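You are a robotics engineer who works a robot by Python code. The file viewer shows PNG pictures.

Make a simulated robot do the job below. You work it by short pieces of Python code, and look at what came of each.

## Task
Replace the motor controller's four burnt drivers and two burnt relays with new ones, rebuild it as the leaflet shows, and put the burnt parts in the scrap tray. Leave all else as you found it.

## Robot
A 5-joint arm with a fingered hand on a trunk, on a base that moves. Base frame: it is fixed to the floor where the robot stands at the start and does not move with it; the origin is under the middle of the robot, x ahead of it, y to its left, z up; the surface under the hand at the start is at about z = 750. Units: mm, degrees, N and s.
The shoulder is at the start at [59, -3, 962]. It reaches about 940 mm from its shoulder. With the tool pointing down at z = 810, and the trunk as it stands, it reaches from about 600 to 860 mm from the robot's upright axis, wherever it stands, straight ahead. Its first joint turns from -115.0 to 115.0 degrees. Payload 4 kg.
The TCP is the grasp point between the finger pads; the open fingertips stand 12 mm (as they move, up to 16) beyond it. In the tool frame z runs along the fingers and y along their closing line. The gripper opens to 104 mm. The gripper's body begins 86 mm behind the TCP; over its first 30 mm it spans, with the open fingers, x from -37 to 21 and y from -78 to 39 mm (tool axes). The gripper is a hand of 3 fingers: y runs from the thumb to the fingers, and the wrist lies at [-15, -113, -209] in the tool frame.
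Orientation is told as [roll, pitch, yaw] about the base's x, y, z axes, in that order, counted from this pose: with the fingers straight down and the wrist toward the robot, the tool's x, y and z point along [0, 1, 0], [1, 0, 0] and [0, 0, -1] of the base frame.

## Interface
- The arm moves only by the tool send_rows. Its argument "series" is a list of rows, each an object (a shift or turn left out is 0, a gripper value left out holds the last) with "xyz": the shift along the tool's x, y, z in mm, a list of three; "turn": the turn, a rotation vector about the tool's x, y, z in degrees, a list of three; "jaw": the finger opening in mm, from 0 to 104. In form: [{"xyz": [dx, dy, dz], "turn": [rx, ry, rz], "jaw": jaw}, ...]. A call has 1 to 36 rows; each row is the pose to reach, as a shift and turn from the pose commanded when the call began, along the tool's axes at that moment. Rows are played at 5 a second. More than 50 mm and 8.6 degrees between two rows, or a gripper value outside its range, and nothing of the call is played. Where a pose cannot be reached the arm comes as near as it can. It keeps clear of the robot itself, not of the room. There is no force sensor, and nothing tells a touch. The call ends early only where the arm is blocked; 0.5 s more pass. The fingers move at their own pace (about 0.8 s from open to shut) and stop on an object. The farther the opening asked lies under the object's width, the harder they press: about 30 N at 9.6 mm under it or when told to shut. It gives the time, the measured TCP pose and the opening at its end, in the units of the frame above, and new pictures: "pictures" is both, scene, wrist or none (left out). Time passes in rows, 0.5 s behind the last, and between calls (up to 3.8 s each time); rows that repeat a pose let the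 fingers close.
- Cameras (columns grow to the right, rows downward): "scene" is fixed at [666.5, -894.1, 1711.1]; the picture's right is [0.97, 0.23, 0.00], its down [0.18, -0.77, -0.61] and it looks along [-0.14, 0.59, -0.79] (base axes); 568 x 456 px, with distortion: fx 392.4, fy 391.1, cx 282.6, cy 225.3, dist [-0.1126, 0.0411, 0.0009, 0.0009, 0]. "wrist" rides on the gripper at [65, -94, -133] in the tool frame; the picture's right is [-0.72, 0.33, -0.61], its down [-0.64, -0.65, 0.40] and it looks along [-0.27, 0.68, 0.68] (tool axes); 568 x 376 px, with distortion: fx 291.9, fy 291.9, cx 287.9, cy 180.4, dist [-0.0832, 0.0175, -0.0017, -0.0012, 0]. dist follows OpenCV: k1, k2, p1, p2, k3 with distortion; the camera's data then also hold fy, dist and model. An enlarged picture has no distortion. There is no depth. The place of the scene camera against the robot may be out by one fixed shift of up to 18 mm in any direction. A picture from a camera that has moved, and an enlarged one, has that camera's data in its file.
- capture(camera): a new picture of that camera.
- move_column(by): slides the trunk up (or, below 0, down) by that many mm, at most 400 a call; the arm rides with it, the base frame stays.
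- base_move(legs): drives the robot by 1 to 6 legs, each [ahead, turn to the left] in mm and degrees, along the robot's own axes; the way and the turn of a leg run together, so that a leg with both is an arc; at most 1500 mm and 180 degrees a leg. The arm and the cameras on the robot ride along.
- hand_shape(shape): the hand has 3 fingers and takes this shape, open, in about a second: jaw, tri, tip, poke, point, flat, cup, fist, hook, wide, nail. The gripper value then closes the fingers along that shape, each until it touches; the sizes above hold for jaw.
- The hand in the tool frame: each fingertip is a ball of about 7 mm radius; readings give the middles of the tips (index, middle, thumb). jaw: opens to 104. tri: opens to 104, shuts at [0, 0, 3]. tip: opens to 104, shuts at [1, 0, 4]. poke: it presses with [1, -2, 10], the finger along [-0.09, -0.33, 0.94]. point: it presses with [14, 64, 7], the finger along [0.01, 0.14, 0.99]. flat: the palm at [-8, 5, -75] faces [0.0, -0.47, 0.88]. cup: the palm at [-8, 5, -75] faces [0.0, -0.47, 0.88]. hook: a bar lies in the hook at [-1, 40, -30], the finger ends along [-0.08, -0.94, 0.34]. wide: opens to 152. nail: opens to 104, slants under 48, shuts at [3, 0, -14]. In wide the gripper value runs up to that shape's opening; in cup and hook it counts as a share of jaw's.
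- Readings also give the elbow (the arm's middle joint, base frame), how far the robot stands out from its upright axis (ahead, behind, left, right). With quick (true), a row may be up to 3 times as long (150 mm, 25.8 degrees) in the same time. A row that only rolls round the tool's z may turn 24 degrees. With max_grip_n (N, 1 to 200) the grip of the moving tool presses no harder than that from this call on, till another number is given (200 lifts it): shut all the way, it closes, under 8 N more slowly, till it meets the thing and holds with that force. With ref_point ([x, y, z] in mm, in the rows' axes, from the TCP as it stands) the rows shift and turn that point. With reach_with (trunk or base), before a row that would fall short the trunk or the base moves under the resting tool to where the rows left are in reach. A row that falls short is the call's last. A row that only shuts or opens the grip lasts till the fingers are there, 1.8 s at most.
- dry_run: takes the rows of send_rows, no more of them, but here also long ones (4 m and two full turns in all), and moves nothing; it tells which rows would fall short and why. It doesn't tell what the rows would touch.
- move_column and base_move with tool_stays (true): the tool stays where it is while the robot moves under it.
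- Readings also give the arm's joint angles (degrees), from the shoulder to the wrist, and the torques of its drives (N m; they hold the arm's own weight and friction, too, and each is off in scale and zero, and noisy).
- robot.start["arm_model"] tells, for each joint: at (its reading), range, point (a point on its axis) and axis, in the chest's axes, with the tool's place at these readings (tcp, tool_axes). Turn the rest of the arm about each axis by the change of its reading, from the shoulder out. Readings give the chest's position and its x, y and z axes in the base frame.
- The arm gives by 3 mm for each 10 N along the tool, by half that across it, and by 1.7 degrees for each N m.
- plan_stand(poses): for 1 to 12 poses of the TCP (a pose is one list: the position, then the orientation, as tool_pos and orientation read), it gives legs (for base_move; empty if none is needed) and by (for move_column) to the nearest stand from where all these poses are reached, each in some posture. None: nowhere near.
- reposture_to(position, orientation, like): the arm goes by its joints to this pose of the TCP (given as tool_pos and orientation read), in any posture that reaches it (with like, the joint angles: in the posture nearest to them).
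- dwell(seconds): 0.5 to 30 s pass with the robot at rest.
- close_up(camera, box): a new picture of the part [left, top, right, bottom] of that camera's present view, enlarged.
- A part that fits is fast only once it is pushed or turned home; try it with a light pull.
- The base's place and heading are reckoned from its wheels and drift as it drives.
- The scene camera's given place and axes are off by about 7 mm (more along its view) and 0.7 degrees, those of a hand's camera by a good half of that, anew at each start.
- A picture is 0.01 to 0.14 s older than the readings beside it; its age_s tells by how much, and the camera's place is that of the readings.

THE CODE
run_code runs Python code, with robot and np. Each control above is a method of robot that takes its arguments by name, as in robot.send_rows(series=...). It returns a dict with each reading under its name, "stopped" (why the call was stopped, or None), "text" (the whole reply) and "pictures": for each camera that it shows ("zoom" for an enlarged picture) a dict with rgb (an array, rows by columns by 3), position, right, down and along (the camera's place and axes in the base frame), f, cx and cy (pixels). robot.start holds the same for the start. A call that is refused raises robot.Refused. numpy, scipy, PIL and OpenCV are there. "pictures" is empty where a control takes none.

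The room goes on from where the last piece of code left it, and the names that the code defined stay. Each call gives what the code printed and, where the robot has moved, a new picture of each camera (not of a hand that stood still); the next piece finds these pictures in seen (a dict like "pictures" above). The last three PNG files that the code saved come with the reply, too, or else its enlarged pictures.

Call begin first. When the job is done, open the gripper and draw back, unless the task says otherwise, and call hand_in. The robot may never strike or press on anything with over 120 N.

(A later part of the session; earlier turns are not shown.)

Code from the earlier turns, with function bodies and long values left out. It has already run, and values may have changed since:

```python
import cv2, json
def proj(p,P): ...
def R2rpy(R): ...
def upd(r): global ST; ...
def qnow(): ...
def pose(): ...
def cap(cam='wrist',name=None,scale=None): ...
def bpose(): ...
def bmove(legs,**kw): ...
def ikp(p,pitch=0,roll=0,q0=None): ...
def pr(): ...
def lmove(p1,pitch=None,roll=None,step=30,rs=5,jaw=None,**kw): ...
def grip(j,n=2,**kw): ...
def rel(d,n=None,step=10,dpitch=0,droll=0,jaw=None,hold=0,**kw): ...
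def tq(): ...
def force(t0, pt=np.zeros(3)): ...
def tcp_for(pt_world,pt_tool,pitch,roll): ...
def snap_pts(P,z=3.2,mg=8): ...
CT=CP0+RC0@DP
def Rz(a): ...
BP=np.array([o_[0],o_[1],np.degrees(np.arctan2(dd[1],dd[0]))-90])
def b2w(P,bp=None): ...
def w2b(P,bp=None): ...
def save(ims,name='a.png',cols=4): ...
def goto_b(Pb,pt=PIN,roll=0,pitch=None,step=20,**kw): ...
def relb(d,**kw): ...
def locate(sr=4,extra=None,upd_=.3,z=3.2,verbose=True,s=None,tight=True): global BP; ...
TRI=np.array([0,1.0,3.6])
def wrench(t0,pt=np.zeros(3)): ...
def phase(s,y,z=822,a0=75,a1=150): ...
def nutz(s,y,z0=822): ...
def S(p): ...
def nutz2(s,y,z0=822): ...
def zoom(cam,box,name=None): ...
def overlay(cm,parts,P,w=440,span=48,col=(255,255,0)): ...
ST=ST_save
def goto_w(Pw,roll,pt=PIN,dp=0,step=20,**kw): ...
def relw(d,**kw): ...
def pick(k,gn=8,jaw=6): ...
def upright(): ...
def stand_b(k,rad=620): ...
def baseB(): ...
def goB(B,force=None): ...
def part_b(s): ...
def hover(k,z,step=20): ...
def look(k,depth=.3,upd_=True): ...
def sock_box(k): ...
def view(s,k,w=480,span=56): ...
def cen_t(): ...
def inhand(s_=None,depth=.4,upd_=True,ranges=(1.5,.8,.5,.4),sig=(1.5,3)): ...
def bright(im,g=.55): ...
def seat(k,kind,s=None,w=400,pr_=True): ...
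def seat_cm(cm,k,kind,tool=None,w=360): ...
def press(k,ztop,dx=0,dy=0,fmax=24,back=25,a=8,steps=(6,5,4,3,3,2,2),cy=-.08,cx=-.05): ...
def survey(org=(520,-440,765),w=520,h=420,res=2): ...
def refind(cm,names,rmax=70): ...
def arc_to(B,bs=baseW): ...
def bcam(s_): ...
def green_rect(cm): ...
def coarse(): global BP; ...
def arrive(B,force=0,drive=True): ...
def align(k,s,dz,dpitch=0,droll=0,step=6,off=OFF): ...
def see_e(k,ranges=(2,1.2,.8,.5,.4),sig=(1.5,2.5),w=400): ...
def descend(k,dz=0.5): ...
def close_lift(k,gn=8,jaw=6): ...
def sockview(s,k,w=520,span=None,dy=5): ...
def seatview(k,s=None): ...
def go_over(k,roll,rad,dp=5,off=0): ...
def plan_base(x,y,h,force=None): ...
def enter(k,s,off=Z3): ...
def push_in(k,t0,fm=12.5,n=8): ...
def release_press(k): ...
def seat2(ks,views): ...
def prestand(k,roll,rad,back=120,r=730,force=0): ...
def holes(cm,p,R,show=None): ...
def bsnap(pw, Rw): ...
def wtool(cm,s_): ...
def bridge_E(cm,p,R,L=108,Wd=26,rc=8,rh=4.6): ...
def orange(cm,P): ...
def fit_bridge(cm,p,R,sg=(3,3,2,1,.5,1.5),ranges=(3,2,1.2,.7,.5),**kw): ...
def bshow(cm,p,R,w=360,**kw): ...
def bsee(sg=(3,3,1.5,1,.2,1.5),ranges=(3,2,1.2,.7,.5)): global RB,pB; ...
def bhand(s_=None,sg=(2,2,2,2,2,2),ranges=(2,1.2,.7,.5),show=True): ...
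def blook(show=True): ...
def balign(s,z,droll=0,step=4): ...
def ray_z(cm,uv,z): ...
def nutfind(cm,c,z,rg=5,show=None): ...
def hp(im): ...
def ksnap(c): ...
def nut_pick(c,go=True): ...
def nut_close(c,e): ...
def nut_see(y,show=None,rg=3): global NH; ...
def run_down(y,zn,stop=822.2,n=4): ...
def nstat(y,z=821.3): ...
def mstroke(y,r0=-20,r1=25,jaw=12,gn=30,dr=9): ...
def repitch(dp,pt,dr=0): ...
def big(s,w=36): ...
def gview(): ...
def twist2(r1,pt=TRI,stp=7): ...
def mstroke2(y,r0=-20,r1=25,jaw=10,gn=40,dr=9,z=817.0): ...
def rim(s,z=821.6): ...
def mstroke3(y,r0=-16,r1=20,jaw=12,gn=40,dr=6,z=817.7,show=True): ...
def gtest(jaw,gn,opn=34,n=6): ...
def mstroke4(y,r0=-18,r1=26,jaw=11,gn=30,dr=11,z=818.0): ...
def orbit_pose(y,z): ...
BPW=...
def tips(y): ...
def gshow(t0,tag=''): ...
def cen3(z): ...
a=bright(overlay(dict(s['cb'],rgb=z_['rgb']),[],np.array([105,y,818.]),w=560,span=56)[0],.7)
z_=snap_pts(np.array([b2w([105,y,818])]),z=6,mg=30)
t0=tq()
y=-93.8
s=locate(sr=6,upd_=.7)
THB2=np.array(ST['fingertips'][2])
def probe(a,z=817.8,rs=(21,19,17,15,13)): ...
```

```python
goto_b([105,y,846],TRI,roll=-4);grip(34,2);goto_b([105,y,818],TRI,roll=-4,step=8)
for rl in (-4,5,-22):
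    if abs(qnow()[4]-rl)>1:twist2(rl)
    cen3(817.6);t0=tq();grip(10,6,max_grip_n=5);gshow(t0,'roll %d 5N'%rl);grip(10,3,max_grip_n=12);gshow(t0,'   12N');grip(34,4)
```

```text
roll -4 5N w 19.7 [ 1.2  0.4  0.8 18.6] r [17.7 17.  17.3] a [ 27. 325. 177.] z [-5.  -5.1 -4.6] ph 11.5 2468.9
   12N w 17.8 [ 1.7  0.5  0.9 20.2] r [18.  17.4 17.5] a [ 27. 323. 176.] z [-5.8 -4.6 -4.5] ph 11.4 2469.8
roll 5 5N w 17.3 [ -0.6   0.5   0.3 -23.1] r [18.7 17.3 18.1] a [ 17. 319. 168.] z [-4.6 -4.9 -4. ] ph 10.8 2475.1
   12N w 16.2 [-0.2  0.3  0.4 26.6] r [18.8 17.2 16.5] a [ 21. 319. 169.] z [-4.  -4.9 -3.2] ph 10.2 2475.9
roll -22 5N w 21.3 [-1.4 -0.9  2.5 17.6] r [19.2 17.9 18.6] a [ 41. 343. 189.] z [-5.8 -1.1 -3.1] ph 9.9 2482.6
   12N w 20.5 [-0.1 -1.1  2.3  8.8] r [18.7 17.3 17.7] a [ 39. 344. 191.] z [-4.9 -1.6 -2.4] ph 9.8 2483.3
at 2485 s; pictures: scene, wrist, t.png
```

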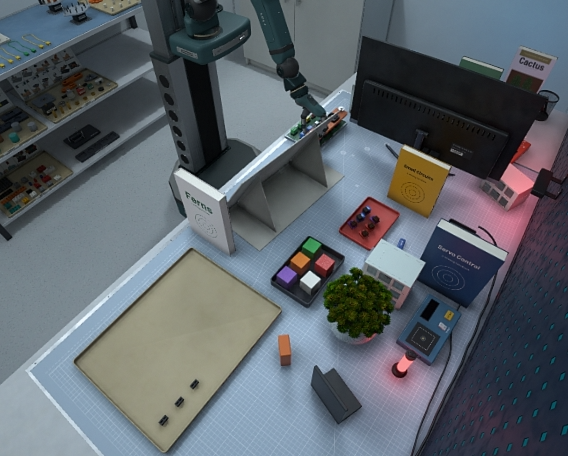

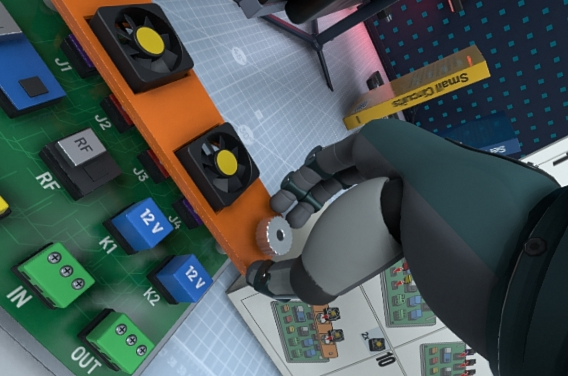

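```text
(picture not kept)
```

```python
def mstroke5(y,r0=-22,r1=22,gn=18,dr=11,z=817.7,jaw=10,tmax=430):
    if abs(qnow()[4]-r0)>1:twist2(r0)
    cen3(z);t0=tq();grip(jaw,6,max_grip_n=5);grip(jaw,2,max_grip_n=12)
    if gn>12: grip(jaw,2,max_grip_n=gn)
    tot=0;ph0=None;tm=0
    for rl in np.arange(r0,r1+.1,dr):
        if rl>r0: twist2(rl)
        s,T=tips(y);yw=R2rpy(s['tool'][1])[2];ph=phase(s,y,z=821.7,a0=80+yw,a1=135+yw);F=wrench(t0,TRI);rr=np.linalg.norm(T[:,:2],axis=1)
        if ph0 is not None: tot+=(ph-ph0+12)%15-12
        ph0=ph;tm=min(tm,F[3]);print('  roll %.0f'%rl,'ph',ph,'tot %.1f'%tot,np.round(F,1),ST['gripper_width'],'r',np.round(rr,1),'z',np.round(T[:,2],1))
        if np.linalg.norm(F[:2])>7 or rr.max()>21 or F[3]<-tmax or rr.mean()<15:break
    grip(34,4);s,T=tips(y);print(' =>',round(tot,1),round(tm),nutz(s,y,821),nutz2(s,y,821));return tot,tm
for i in range(3):
    r=mstroke5(y)
    if r[1]<-400:break
```

```text
roll -22 ph 8.9 tot 0.0 [-1.9 -1.5  2.1 27. ] 19.9 r [18.  17.5 16.4] z [-5.2 -0.1 -3.2]
  roll -11 ph 6.0 tot -2.9 [  -0.7   -3.5    4.9 -134.5] 19.2 r [17.5 16.9 17.2] z [-5.5 -3.  -3.6]
  roll 0 ph 9.1 tot -14.8 [  0.5  -0.9   5.6 -56.4] 18.7 r [16.2 15.1 14.3] z [-5.8 -4.5 -3.9]
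  roll 11 ph 3.9 tot -20.0 [  2.3  -1.7   6.4 -17.5] 16.0 r [13.8 13.7 13. ] z [-5.4 -4.5 -5.1]
 => -20.0 -134 820.99 821.25
  roll -22 ph 14.0 tot 0.0 [ 0.8  3.8 -0.3 25.3] 24.2 r [27.3 15.5 13.5] z [-7.6 -0.6 -3.7]
 => 0 0 821.25 821.6
  roll -22 ph 0.9 tot 0.0 [ 0.2  2.8 -2.  77.4] 22.9 r [27.8 16.5 15.5] z [-7.4 -1.2 -2.4]
 => 0 0 821.27 821.6
at 2509 s; pictures: scene, wrist, t.png
```

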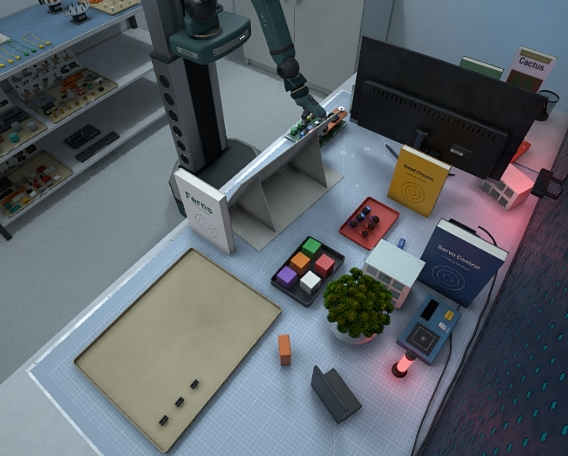

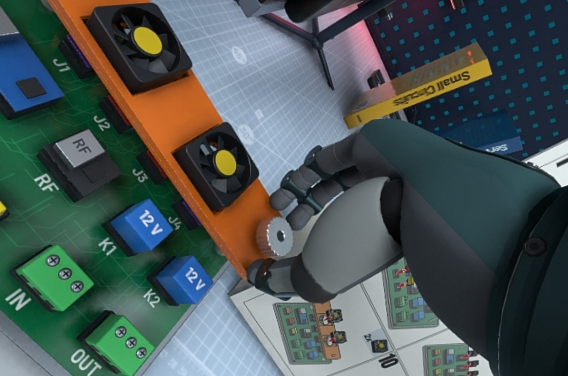

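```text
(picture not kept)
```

```python
rel([0,0,45],step=10);goto_b([20,-60,880],TRI,roll=0);bmove([[-230,0]]);s=locate(sr=12,upd_=1,tight=False)
def lowview(y,dy=-15):
    C=np.array([105-250,y+dy,860.]);goto_b(C+[0,0,50],CT,pitch=-33);goto_b(C,CT,pitch=-33);print('tcp',w2b(pose()[0]))
    s_=snap_pts(np.array([b2w([105,y,812])]),z=6,mg=30);cm=bcam(s_);im,v=overlay(cm,[],np.array([105,y,812.]),w=700,span=50);return cm,bright(im,.75)
for Pb in ([-145,-108.8,860],[-145,78.8,860]):
    p,R=tcp_for(b2w(Pb),CT,-33,0);print(w2b(p),ikp(p,-33,0))
```

```text
!! None time: 2512.5
tool_pos: [817.8, 147.4, 870.8]
orientation: [-9.4, -0.4, -11.1]
gripper_width: 33.3
shape: tri
fingertips: [[9.9, 23.9, 3.2], [-8.8, 24.5, 4.2], [-0.1, -24.5, 3.5]]
joint angles: [8.7, 34.4, 0.0, 116.3, 0.0, -9.1, -15.3]
joint torques: [1.08, -15.43, -1.89, -5.09, -0.01, -0.55, 0.01]
elbow: [518.8, 266.7, 1369.6]
out of reach, approached as far as the arm can: row 2 (row 2: the arm can't take that pose from this posture; short by 10.0 mm and 3.0 degrees)
joints allow a turn about the tool's z of: [0.0, 0.0]
trunk travel left (down, up): [-624.0, 366.0]
robot x, y, heading: [256.6
loc n=7/7 med 0.12 tool_b [-153.89, -95.35, 871.6] rpy [-9.49, -0.38, 5.99] BP_T [610.2 525.3] 5.83
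[  -9.  -216.3  796.1] (array([ 18.1,  65.2,  91.4, -46.7,   0. ]), np.True_)
[ 19.   22.7 796.1] (array([ -1.4,  66. ,  89.3, -45.3,   0. ]), np.True_)
at 2514 s; pictures: scene, wrist, t.png
```

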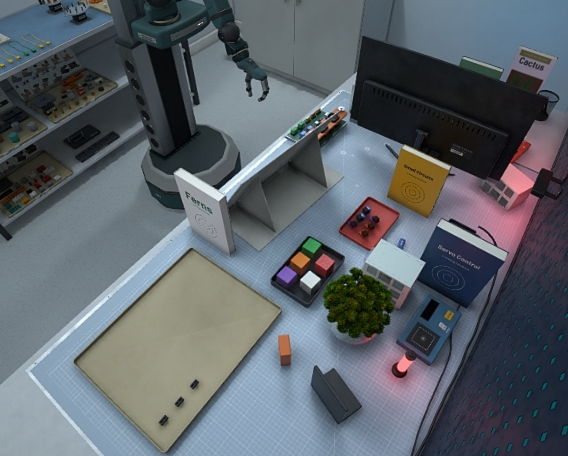

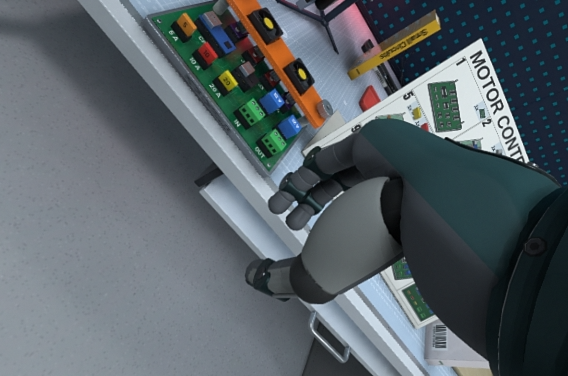

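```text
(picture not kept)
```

```python
def lowview(y,dy=-10):
    C=np.array([105-290,y+dy,868.]);goto_b(C+[0,0,45],CT,pitch=-31);goto_b(C,CT,pitch=-31);print('tcp',w2b(pose()[0]),qnow())
    s_=snap_pts(np.array([b2w([105,y,812])]),z=6,mg=30);cm=bcam(s_);im,v=overlay(cm,[],np.array([105,y,812.]),w=700,span=50);return cm,bright(im,.75)
for Pb in ([-185,-104,868],[-185,84,868],[-185,-104,913]):
    p,R=tcp_for(b2w(Pb),CT,-31,0);print(w2b(p),ikp(p,-31,0))
cR,iR=lowview(-93.8);cL,iL=lowview(93.8);save([iL,iR])
```

```text
[ -52.6 -212.5  798.5] (array([ 18.8,  60.8, 101.2, -50. ,   0. ]), np.True_)
[-22.5  30.2 798.6] (array([ -2.2,  61.6,  98.7, -48.3,   0. ]), np.True_)
[ -52.6 -212.5  843.5] (array([ 18.8,  54. , 104.8, -46.8,   0. ]), np.True_)
tcp [ -53.2 -212.7  799.6] [ 18.8  60.5 101.5 -50.1  -0.1]
tcp [-23.9  29.8 797.4] [ -2.2  61.4  99.1 -48.5  -0.2]
at 2522 s; pictures: scene, wrist, t.png, a.png
```

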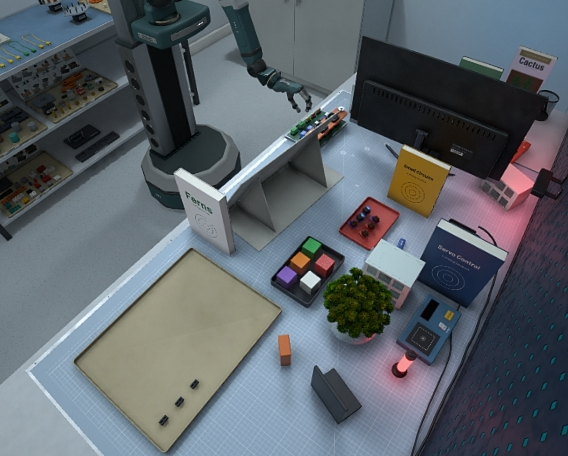

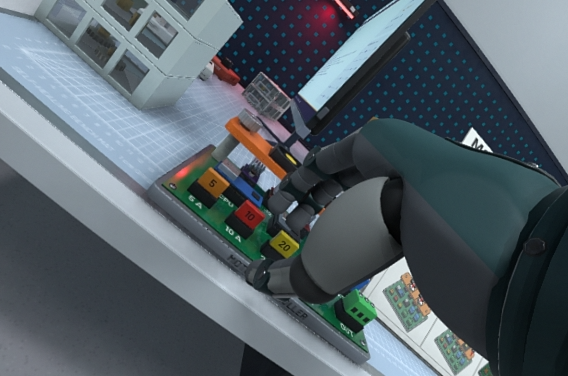

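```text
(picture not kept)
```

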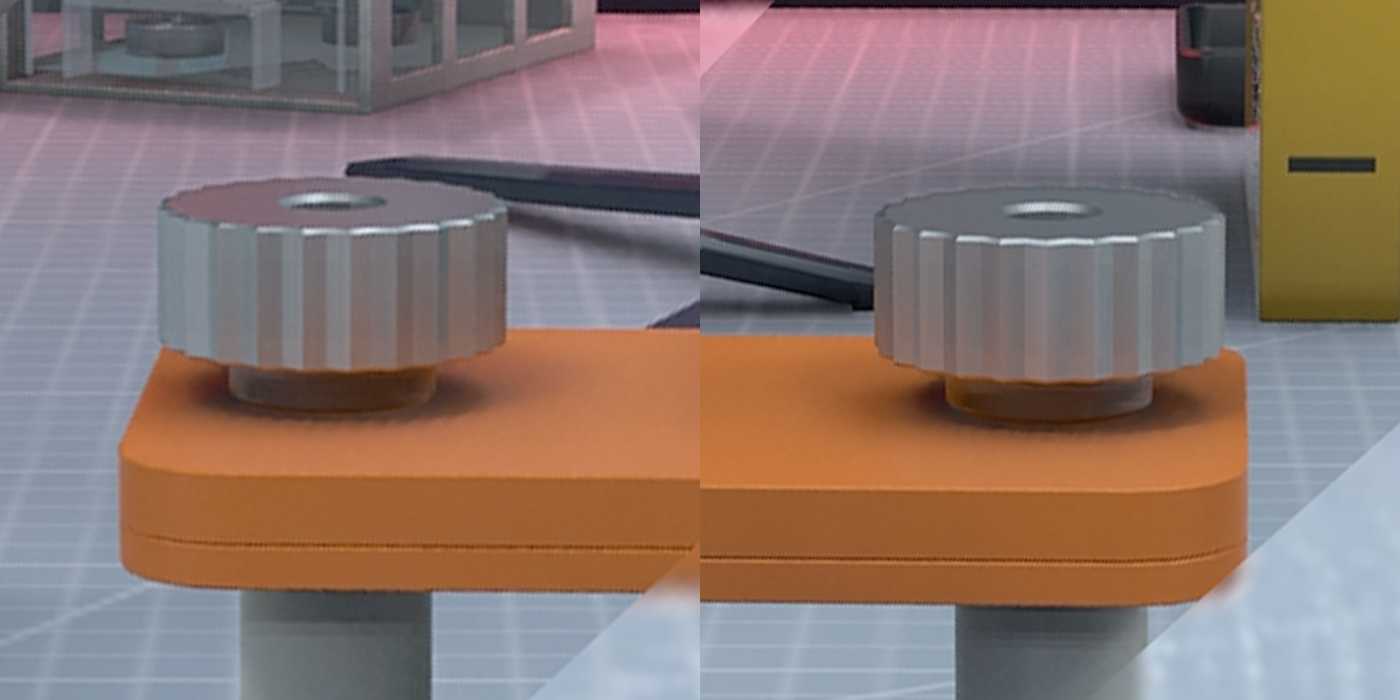

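```python
def lowmeas(cm,y):
    c=cm['position'];am=np.arctan2(c[1]-y,c[0]-105);g=cm['rgb'].astype('f4')
    def samp(P): uv=proj(cm,P.reshape(-1,3)).astype('f4');return cv2.remap(g,uv[:,0].reshape(P.shape[:2]),uv[:,1].reshape(P.shape[:2]),cv2.INTER_CUBIC)
    zs=np.arange(795,828,.04);a,zq=np.meshgrid(am+np.radians(np.arange(-30,30,.5)),zs)
    # centre the nut sideways first
    n=samp(np.stack([105+11.7*np.cos(a),y+11.7*np.sin(a),zq],-1)).mean(1)
    t,zq=np.meshgrid(np.arange(-5,5,.1),zs);b=samp(np.stack([79+0*t,y+t+(c[1]-y)*26/(105-c[0]),zq],-1)).mean(1)
    def pk(v,z0,rg,sg=1):
        k=abs(zs-z0)<rg;v=sg*cv2.GaussianBlur(v[:,None].astype('f4'),(1,0),sigmaX=0,sigmaY=2)[:,0];i=np.where(k)[0][v[k].argmax()];return zs[i]+.04*.5*(v[i-1]-v[i+1])/(v[i-1]-2*v[i]+v[i+1])
    top_=pk(n.mean(1),821.5,2.5);bot=pk(np.gradient(n[:,2]),812,2.5);seam=pk(b.mean(1),803.2,2,-1);bb=pk(np.gradient(b[:,0]-b[:,2]),800.2,2)
    print('y',y,'nut top %.2f bottom %.2f | bridge seam %.2f bottom %.2f | top-seam %.2f bottom-seam %.2f'%(top_,bot,seam,bb,top_-seam,bot-seam),'elev %.1f'%np.degrees(np.arctan2(c[2]-812,np.hypot(c[0]-105,c[1]-y))))
lowmeas(cL,93.8);lowmeas(cR,-93.8)
```

```text
y 93.8 nut top 822.52 bottom 812.85 | bridge seam 803.98 bottom 800.95 | top-seam 18.54 bottom-seam 8.86 elev 11.0
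y -93.8 nut top 821.78 bottom 812.13 | bridge seam 802.99 bottom 799.95 | top-seam 18.79 bottom-seam 9.15 elev 11.0
at 2522 s; pictures: none, as the robot has not moved
```

```python
rel([0,0,70],step=15);b=bpose();lmove(np.r_[b[:2],0]+Rz(b[2])@np.array([540,-40,890]),0,0,step=18);bmove([[190,0]]);y=-93.8
goto_b([60,-80,870],TRI,roll=-6);s=locate(sr=12,upd_=1,tight=False);print(baseB());goto_b([105,y,846],TRI,roll=-6);s=locate(upd_=.7);goto_b([105,y,818],TRI,roll=-6,step=8)
def cstroke(y,r0=-18,r1=24,jaw=10,gn=35,z=817.9,stp=8):
    if abs(qnow()[4]-r0)>1:twist2(r0)
    cen3(z);s,T=tips(y);p0=phase(s,y,z=821.7,a0=80,a1=135);t0=tq();grip(jaw,5,max_grip_n=gn);s,T=tips(y);r_0=np.linalg.norm(T[:,:2],axis=1)
    if r_0.max()>20.5: print('hung',r_0);grip(34,4);return None
    twist2(r1,stp=stp);F=wrench(t0,TRI);s,T=tips(y);r_1=np.linalg.norm(T[:,:2],axis=1);grip(34,4);twist2(r0);s,T=tips(y);p1=phase(s,y,z=821.7,a0=80,a1=135)
    print('r',np.round(r_0,1),'->',np.round(r_1,1),np.round(F,1),'phase',p0,'->',p1,'d %.1f'%((p1-p0+13)%15-13),nutz(s,y,821),nutz2(s,y,821));return F
for i in range(4): F=cstroke(y)
```

```text
loc n=18/18 med 0.36 tool_b [55.96, -81.51, 874.14] rpy [-3.6, 0.23, -1.13] BP_T [613.  525.5] 5.87
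[-563.7  -35.5    2.5]
loc n=10/10 med 0.32 tool_b [105.45, -94.6, 850.9] rpy [-3.47, -0.16, -2.13] BP_T [612.6 526.4] 5.92
r [14.  13.8 13.5] -> [14.2 14.3 14.7] [  5.8   7.7   0.2 -74.4] phase 1.7 -> 5.2 d -11.5 820.86 821.2
r [14.  12.9 13.9] -> [14.3 15.7 13.9] [ 4.3  4.2  1.9 83.4] phase 5.1 -> 12.4 d -7.7 821.08 821.45
r [13.8 12.9 14.5] -> [14.7 17.4 15.7] [  4.    6.6  -1.4 155.3] phase 12.7 -> 11.8 d -0.9 820.98 821.35
r [13.9  7.2 15.1] -> [17.3 16.6 14.2] [ 0.6  5.  -8.8 98.2] phase 11.6 -> 5.9 d -5.7 821.17 821.4
at 2597 s; pictures: scene, wrist, t.png
```

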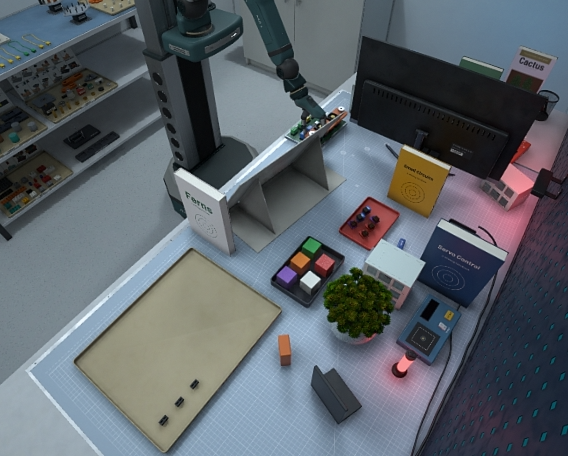

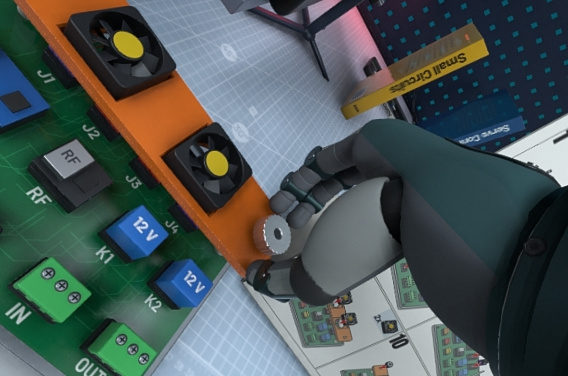

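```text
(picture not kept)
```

```python
twist2(-10);cen3(817.2);t0=tq();gshow(t0,'open');grip(11,5,max_grip_n=35);gshow(t0,'11');grip(7,3);gshow(t0,'7')
s,T=tips(y)
if np.linalg.norm(T[:,:2],axis=1).min()>11.5 and T[:,2].max()<-1.5: grip(3.5,3);s,T=gshow(t0,'3.5')
```

```text
open w 36.2 [0. 0. 0. 0.] r [25.1 24.7 26.3] a [ 18. 340. 182.] z [-6.  -5.4 -4.2] ph 6.0 2607.9
11 w 12.3 [ 2.4  4.5 -1.6 17.3] r [14.4 14.  14.5] a [ 34. 306. 195.] z [-5.7 -1.7 -2.4] ph 13.2 2611.3
7 w 10.5 [  2.4   1.   -0.6 -60.1] r [13.8 13.9 14. ] a [ 46. 320. 191.] z [-5.6 -3.4 -2.8] ph 6.1 2612.3
3.5 w 6.5 [  1.9  15.   -1.9 219. ] r [15.1 16.2 12.4] a [ 19. 264. 234.] z [-5.9  3.2 -0.3] ph 2.2 2613.5
at 2614 s; pictures: scene, wrist, t.png
```

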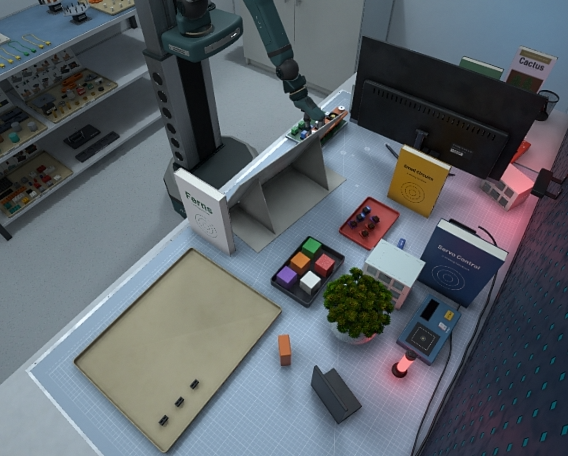

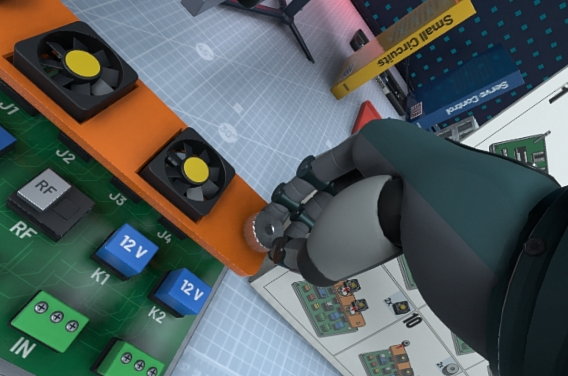

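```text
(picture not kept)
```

```python
z1=zoom('wrist',[225,190,325,290]);BPo=BP.copy();grip(36,5);s=locate(sr=12,upd_=1,tight=False);s=locate(sr=4,upd_=1,tight=False);print('plate shift',w2b(np.r_[BP[:2],750],BPo),BP[2]-BPo[2]);s,T=gshow(t0,'open');print(nutz(s,y,821),nutz2(s,y,821));z2=zoom('wrist',[225,190,325,290]);save([bright(z1['rgb'],.7),bright(z2['rgb'],.7)])
```

```text
loc n=11/11 med 0.81 tool_b [102.76, -96.98, 820.61] rpy [-5.78, -0.02, 0.51] BP_T [611.7 530.4] 6.69
loc n=11/11 med 0.45 tool_b [102.77, -96.89, 820.63] rpy [-5.81, 0.01, 0.51] BP_T [611.6 530.4] 6.70
plate shift [ -0.5   4.1 750. ] 0.7918206240149175
open w 37.0 [-0.1 -1.8  0.7 16.2] r [23.7 25.6 28.5] a [ 15. 334. 188.] z [-6.4 -5.7 -4. ] ph 4.1 2615.8
820.97 821.25
at 2621 s; pictures: scene, wrist, t.png, a.png
```

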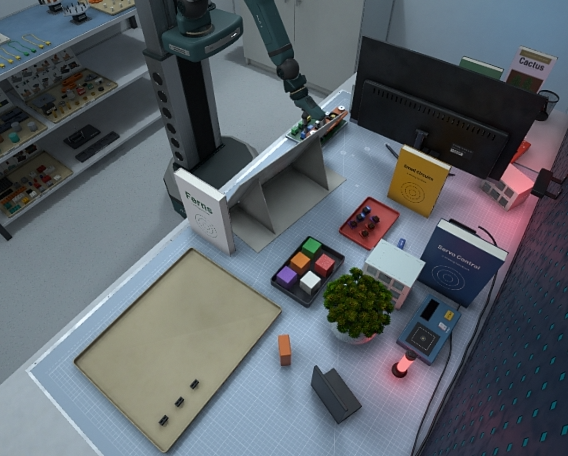

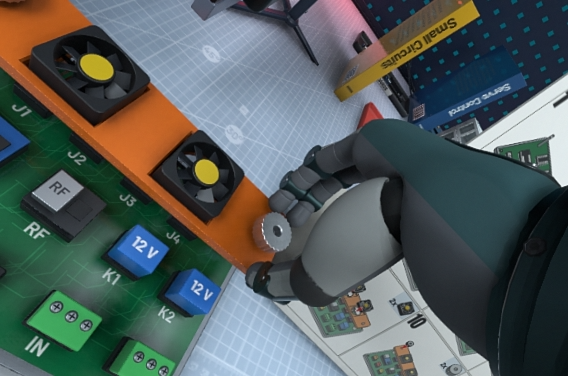

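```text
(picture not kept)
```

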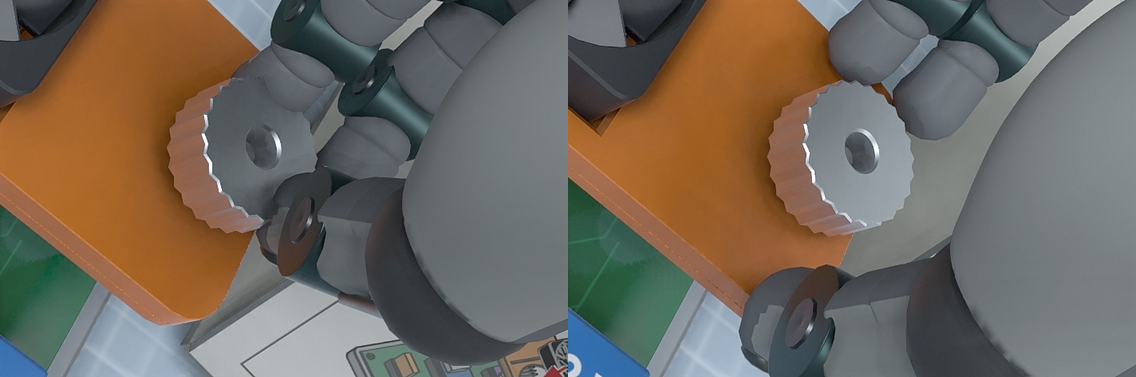

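```python
BPW=np.r_[BPW[:2]+(Rz(BPW[2])@np.array([-.5,4.1,0]))[:2],BPW[2]+.8]
def tnow(): return robot.capture(camera='wrist')
r=tnow();print(r.keys(),r['text'][:300])
for i in range(6):
    r=upd(robot.dwell(seconds=.5+.013*i));s=locate(extra=[[105,y,822]],verbose=False,upd_=0);print(r['time'],phase(s,y,z=821.7,a0=80,a1=135),nutz(s,y,821),nutz2(s,y,821),tnow()['text'][:60].replace('\n',' '))
```

```text
dict_keys(['stopped', 'text', 'taken', 'pictures']) taken
2625.3 4.1 820.96 821.25 taken
2627.8 4.2 820.96 821.25 taken
2630.0 4.0 820.99 821.3 taken
2632.1 4.1 820.99 821.3 taken
2634.7 4.2 820.97 821.25 taken
2637.4 4.2 820.97 821.3 taken
at 2639 s; pictures: scene, wrist, t.png
```

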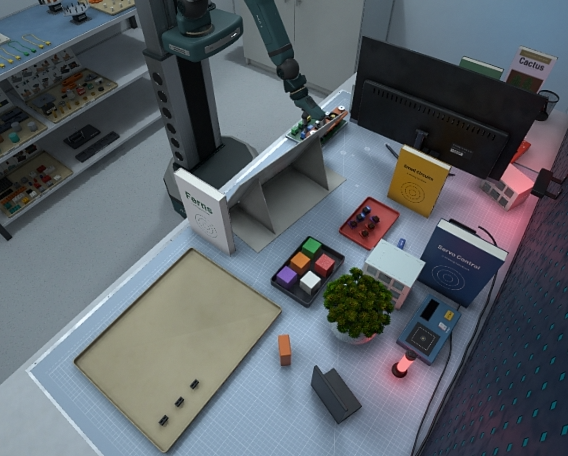

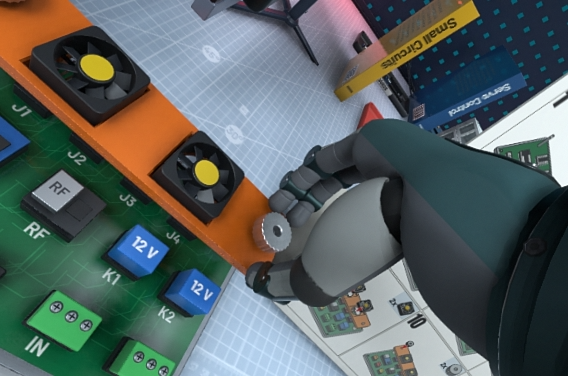

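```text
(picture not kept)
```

```python
import inspect
names=[k for k,v in globals().items() if callable(v) and not k.startswith('_') and getattr(v,'__code__',None) is not None]
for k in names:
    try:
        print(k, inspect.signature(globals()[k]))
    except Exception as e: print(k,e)
print(BP,BPW)
r=robot.capture(camera='scene'); r=robot.capture(camera='wrist')
print(r['text'][:1500])
```

```text
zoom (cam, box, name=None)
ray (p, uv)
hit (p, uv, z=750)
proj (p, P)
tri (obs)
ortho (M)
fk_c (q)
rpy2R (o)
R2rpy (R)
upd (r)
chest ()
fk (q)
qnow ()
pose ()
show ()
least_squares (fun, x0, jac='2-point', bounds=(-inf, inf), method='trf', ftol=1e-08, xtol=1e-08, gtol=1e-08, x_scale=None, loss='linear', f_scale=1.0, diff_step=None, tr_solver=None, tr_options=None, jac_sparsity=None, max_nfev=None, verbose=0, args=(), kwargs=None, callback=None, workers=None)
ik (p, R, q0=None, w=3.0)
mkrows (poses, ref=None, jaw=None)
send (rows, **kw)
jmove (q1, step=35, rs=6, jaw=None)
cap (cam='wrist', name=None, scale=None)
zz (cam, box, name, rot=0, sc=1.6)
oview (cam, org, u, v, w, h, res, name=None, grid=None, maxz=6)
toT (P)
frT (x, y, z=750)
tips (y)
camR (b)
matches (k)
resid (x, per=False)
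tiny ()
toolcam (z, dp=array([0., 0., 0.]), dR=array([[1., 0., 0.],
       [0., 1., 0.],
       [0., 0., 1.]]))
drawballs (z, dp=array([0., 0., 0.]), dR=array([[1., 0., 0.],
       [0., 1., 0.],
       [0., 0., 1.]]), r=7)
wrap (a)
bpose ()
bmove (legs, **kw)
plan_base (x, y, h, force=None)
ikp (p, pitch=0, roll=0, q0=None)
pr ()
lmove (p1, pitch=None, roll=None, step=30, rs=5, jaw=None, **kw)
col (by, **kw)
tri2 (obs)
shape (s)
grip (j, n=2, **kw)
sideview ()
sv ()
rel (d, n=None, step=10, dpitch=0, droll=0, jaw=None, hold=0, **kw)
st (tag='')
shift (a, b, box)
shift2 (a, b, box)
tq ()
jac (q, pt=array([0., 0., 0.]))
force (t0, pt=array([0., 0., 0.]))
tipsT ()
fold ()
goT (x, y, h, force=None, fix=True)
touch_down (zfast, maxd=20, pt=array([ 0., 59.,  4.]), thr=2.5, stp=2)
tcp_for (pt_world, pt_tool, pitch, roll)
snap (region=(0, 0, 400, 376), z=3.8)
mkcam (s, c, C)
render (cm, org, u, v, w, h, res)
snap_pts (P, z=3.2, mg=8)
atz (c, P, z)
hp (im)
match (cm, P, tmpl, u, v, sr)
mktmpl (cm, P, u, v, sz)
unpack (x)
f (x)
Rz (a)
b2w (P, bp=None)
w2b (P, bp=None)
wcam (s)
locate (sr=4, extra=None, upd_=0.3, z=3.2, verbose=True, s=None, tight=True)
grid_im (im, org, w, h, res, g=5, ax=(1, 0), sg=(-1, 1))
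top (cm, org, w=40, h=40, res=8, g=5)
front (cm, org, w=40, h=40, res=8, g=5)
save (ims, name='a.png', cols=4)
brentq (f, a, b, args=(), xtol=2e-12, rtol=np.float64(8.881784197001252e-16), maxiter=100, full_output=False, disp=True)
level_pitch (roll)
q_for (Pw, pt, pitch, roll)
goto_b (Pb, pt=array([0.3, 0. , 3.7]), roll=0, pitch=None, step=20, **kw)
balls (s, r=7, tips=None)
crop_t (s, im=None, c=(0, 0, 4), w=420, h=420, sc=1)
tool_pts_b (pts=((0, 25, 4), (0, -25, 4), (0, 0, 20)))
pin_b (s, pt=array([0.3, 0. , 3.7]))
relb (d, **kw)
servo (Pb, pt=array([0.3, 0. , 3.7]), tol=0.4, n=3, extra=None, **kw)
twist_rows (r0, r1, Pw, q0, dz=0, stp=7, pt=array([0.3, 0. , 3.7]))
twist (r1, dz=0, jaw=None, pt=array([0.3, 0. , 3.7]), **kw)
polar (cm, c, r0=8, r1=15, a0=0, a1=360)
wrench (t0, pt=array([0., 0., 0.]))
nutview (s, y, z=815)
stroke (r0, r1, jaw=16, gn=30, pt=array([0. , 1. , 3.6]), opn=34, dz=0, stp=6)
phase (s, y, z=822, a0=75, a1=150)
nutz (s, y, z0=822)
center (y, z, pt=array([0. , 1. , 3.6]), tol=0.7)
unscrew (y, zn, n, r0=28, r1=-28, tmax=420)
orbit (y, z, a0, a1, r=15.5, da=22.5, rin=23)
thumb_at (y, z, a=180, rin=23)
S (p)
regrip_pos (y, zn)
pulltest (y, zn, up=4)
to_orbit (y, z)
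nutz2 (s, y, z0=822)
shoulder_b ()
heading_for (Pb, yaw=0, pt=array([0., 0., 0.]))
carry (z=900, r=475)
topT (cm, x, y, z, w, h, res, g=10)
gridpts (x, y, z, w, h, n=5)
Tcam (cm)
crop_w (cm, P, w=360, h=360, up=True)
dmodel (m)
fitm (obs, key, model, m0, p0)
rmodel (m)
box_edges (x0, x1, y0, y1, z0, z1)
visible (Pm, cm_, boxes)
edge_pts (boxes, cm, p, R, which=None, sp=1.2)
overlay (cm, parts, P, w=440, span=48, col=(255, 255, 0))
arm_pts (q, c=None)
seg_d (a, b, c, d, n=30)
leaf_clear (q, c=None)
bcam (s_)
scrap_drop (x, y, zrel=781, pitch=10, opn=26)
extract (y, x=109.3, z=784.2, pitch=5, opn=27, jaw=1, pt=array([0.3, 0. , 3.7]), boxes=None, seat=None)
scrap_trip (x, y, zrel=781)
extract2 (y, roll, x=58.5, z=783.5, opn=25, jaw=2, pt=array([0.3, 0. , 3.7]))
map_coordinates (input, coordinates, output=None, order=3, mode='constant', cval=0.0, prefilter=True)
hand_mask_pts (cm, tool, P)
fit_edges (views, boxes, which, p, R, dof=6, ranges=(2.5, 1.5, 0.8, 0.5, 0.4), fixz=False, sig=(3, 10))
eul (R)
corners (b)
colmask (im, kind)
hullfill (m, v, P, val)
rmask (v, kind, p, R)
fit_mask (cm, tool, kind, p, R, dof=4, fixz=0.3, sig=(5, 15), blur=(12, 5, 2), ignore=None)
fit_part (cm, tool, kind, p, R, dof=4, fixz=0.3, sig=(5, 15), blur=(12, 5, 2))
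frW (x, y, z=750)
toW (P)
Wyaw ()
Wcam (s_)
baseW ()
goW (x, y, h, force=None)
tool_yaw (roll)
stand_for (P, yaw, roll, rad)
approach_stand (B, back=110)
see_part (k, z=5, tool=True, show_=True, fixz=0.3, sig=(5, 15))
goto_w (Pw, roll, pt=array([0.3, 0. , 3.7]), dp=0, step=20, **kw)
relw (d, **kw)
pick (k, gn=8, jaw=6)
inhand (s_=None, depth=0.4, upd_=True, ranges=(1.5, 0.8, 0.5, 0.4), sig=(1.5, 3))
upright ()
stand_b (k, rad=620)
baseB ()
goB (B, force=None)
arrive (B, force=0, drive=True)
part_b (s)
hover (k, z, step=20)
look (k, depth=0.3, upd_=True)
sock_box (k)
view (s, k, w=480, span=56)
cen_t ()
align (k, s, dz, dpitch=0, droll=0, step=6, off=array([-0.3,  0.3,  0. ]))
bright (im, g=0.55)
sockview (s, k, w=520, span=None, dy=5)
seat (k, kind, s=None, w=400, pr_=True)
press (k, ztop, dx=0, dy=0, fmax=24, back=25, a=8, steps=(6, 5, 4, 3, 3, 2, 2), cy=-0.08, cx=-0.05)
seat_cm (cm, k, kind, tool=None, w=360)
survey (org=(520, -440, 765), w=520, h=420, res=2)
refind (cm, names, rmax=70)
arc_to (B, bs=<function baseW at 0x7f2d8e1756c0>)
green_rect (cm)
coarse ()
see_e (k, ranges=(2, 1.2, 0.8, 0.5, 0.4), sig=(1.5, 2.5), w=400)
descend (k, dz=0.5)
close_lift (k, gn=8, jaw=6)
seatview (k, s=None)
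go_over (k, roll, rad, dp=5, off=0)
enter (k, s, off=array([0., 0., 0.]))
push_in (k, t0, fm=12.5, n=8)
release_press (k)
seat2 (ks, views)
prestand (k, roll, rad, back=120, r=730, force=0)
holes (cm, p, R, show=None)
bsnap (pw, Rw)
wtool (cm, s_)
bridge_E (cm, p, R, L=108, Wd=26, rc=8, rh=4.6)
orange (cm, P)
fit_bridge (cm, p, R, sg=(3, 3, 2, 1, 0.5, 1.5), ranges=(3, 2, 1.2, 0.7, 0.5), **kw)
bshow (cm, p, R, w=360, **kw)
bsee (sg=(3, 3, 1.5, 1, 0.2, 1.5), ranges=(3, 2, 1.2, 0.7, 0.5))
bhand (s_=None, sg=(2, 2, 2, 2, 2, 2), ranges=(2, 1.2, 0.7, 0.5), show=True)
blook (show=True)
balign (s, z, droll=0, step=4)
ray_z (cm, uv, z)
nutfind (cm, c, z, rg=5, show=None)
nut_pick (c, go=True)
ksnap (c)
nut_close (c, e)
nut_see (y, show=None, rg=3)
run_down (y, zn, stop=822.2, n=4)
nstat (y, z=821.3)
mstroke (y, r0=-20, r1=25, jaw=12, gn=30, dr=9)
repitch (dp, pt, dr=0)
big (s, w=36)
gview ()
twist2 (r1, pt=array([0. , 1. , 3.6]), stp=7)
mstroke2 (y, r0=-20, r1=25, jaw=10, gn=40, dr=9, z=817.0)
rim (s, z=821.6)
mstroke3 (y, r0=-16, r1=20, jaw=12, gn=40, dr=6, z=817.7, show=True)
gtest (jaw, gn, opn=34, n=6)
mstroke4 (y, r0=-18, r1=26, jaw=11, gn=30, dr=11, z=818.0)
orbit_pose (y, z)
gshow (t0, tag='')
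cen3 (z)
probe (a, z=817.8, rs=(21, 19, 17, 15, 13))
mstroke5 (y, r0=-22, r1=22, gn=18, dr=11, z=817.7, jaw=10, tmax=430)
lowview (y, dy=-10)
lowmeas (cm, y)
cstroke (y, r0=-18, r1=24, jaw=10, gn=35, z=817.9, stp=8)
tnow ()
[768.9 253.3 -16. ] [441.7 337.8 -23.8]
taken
at 2643 s; pictures: none, as the robot has not moved
```

```python
s=cap('scene','a.png'); w=cap('wrist','b.png')
pr()
```

```text
at 2648 s; pictures: a.png, b.png
```

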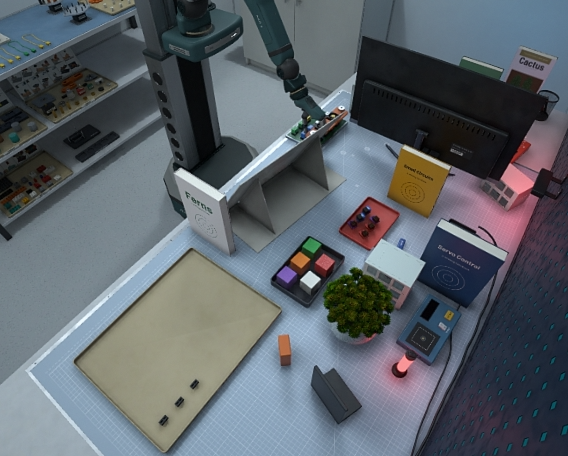

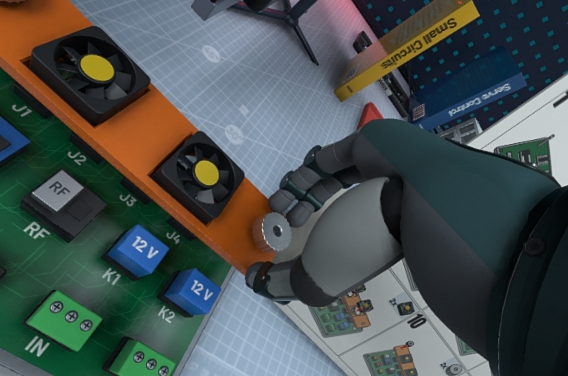

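```python
r=mstroke5(y,r0=-22,r1=22,gn=18,dr=11)
w=cap('wrist','b.png')
```

```text
  roll -22 ph 2.1 tot 0.0 [  4.4   8.9  -7.1 -89.3] 13.2 r [13.5 12.2 15. ] z [-4.7  3.2  1.3]
 => 0 -89 821.16 821.45
at 2664 s; pictures: scene, wrist, t.png, b.png
```

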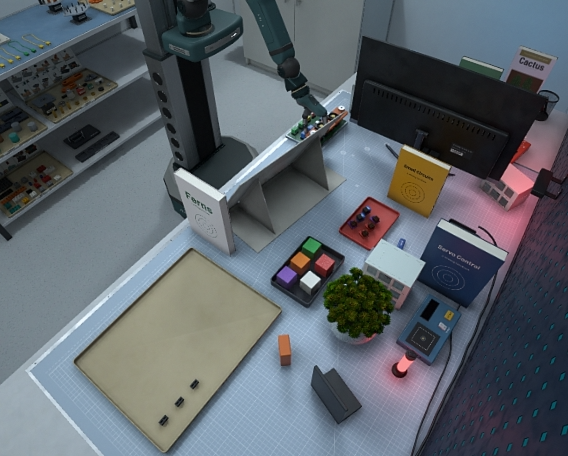

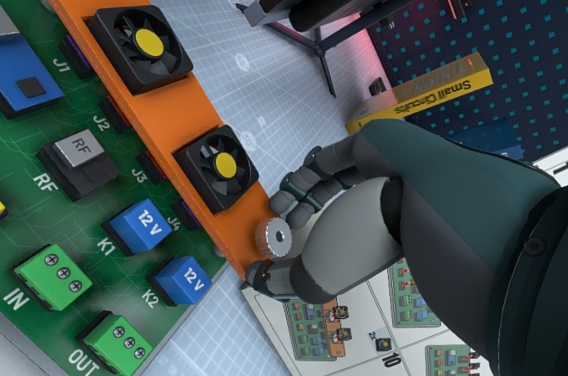

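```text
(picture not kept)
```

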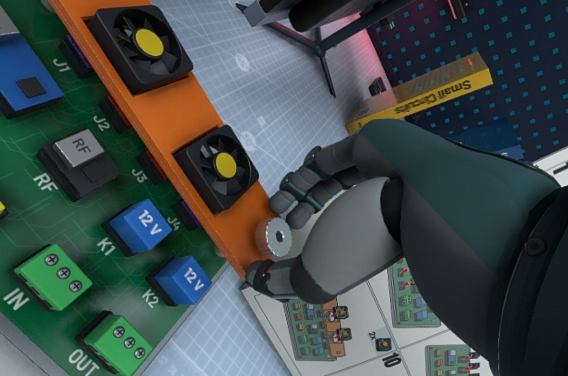

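```python
rel([0,0,20]);grip(70,4,max_grip_n=20);twist2(-10)
s,T=tips(y);print(np.round(T,1),phase(s,y,z=821.7,a0=60,a1=110),THB2,ST['time'])
probe(145)
s,T=tips(y);print(phase(s,y,z=821.7,a0=60,a1=110),ST['time'],BP)
```

```text
[[ 40.6   7.   11.9]
 [ 40.4 -10.3  13.2]
 [-44.8  -3.9  13.7]] 5.2 [ -0.2 -42.6   2.9] 2670.5
145 21 thumb r 21.0 z -3.8 [ 0.  -0.1  0.2] ph 5.2
145 19 thumb r 19.2 z -3.9 [ 0.5 -0.5  0.1] ph 5.3
145 17 thumb r 19.4 z -3.7 [ 1.7 -1.2  0.1] ph 5.2
145 15 thumb r 18.2 z -3.5 [ 2.9 -2.7  0.7] ph 5.7
145 13 thumb r 17.3 z -3.4 [ 4.8 -4.8  1.9] ph 5.6
5.5 2678.0 [769.3 252.8 -16. ]
at 2678 s; pictures: scene, wrist, t.png
```

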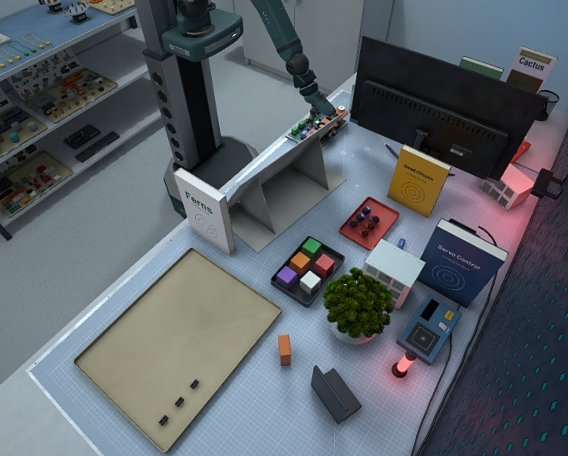

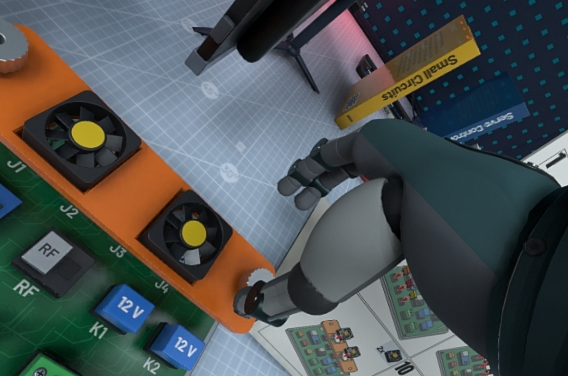

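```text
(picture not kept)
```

```python
goto_b([105,y,850],TRI,roll=-10,step=12);grip(40,3)
s=locate(extra=[[105,y,822]],verbose=True)
print(nutz(s,y,821),nutz2(s,y,821),phase(s,y))
ims=[]
for i in range(4):
    s_=snap_pts(np.array([b2w([105,y,815])]),z=6,mg=28);cm=bcam(s_);im,v=overlay(cm,[],np.array([105,y,815.]),w=480,span=44);ims.append(bright(im,.8))
    r=robot.dwell(seconds=0.5);upd(r);print(r['time'])
save(ims,'a.png',cols=2)
```

```text
loc n=11/11 med 0.48 tool_b [103.18, -93.42, 853.05] rpy [-6.2, -0.02, 1.41] BP_T [612.5 530.1] 6.77
820.78 821.1 5.9
2681.1
2681.6
2682.1
2682.7
at 2683 s; pictures: scene, wrist, t.png, a.png
```

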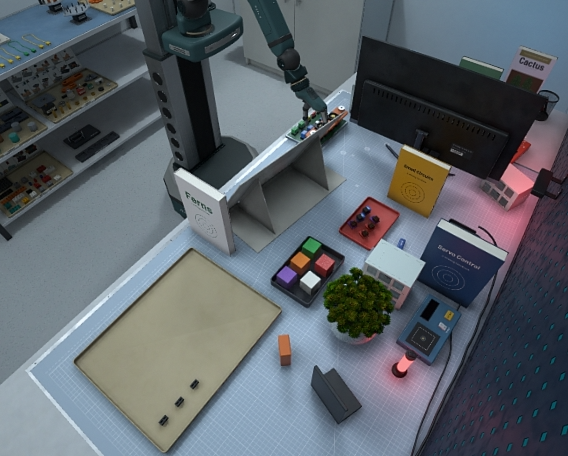

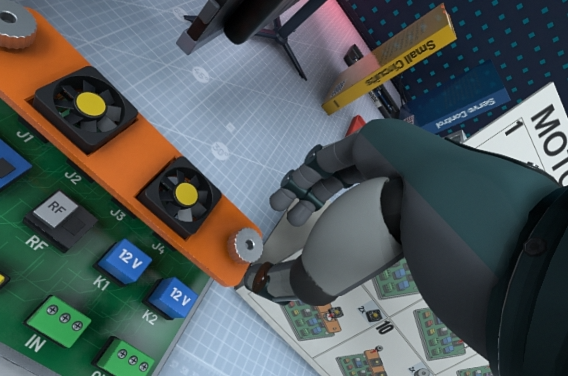

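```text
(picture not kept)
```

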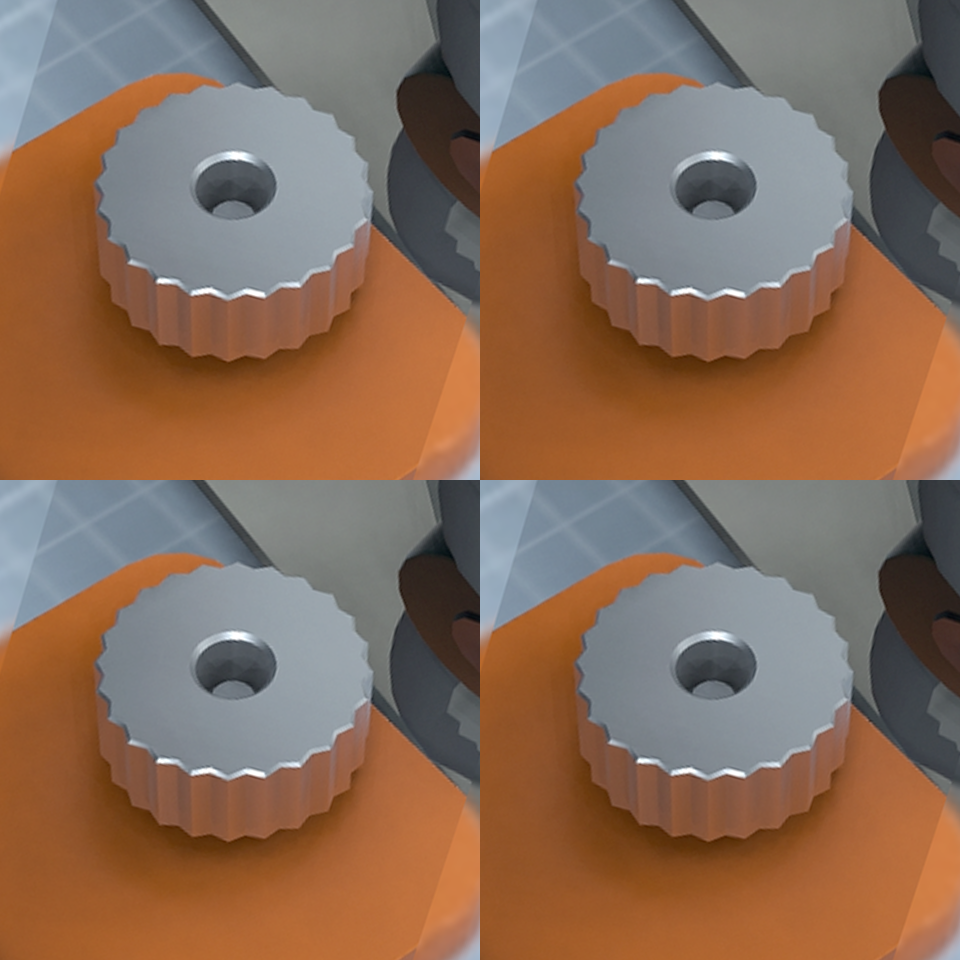

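```python
print(robot.capture(camera='wrist')['text'][:80], ST['time'])
grip(34,2);goto_b([105,y,835],TRI,roll=-20,step=12);goto_b([105,y,817.6],TRI,roll=-20,step=6)
cen3(817.5);t0=tq();s,T=gshow(t0,'open')
grip(10,6,max_grip_n=5);s,T=gshow(t0,'5N')
grip(10,2,max_grip_n=12);s,T=gshow(t0,'12N')
if np.linalg.norm(T[:,:2],axis=1).mean()>16.5:
    grip(10,2,max_grip_n=25);s,T=gshow(t0,'25N')
```

```text
taken 2682.7
open w 35.8 [0. 0. 0. 0.] r [25.5 24.3 26. ] a [ 33. 348. 190.] z [-6.3 -2.3 -3.9] ph 5.1 2687.1
5N w 17.1 [ -0.1   0.8  -2.1 -76.6] r [15.5 15.9 15.9] a [ 41. 330. 193.] z [-5.2 -1.  -2. ] ph 7.0 2690.8
12N w 15.7 [ -0.3   1.9  -2.5 -21.5] r [14.5 15.  14.8] a [ 44. 324. 193.] z [-4.4 -0.3 -1.5] ph 7.0 2691.7
at 2692 s; pictures: scene, wrist, t.png
```

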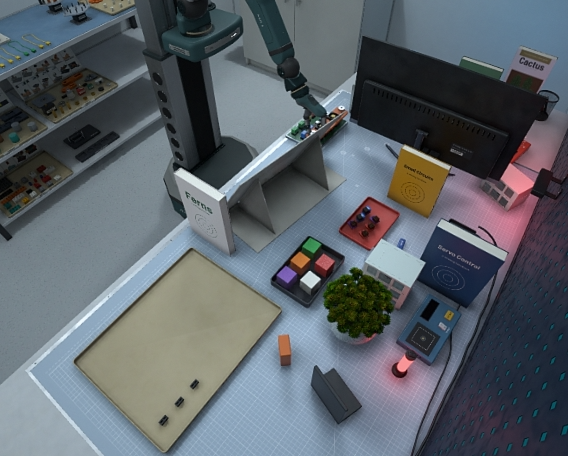

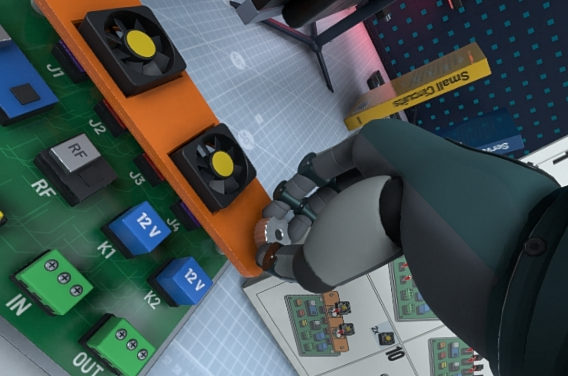

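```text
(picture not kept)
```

```python
print(robot.capture(camera='wrist')['text'][:80], ST['time'])
ims=[]
for i in range(2):
    s_=snap_pts(np.array([b2w([105,y,818])]),z=6,mg=34);cm=bcam(s_);im,v=overlay(cm,[],np.array([105,y,818.]),w=600,span=56);ims.append(bright(im,.6))
    r=robot.dwell(seconds=0.5);upd(r);print(r['time'],r['gripper_width'],r['fingertips'])
save(ims,'a.png',cols=2)
```

```text
taken 2691.7
2692.2 14.4 [[9.0, 15.2, 4.2], [-9.2, 14.1, 3.5], [-0.6, -14.7, 3.0]]
2692.7 13.2 [[9.2, 13.8, 3.6], [-9.3, 13.6, 3.0], [0.4, -13.1, 3.5]]
at 2693 s; pictures: scene, wrist, a.png
```

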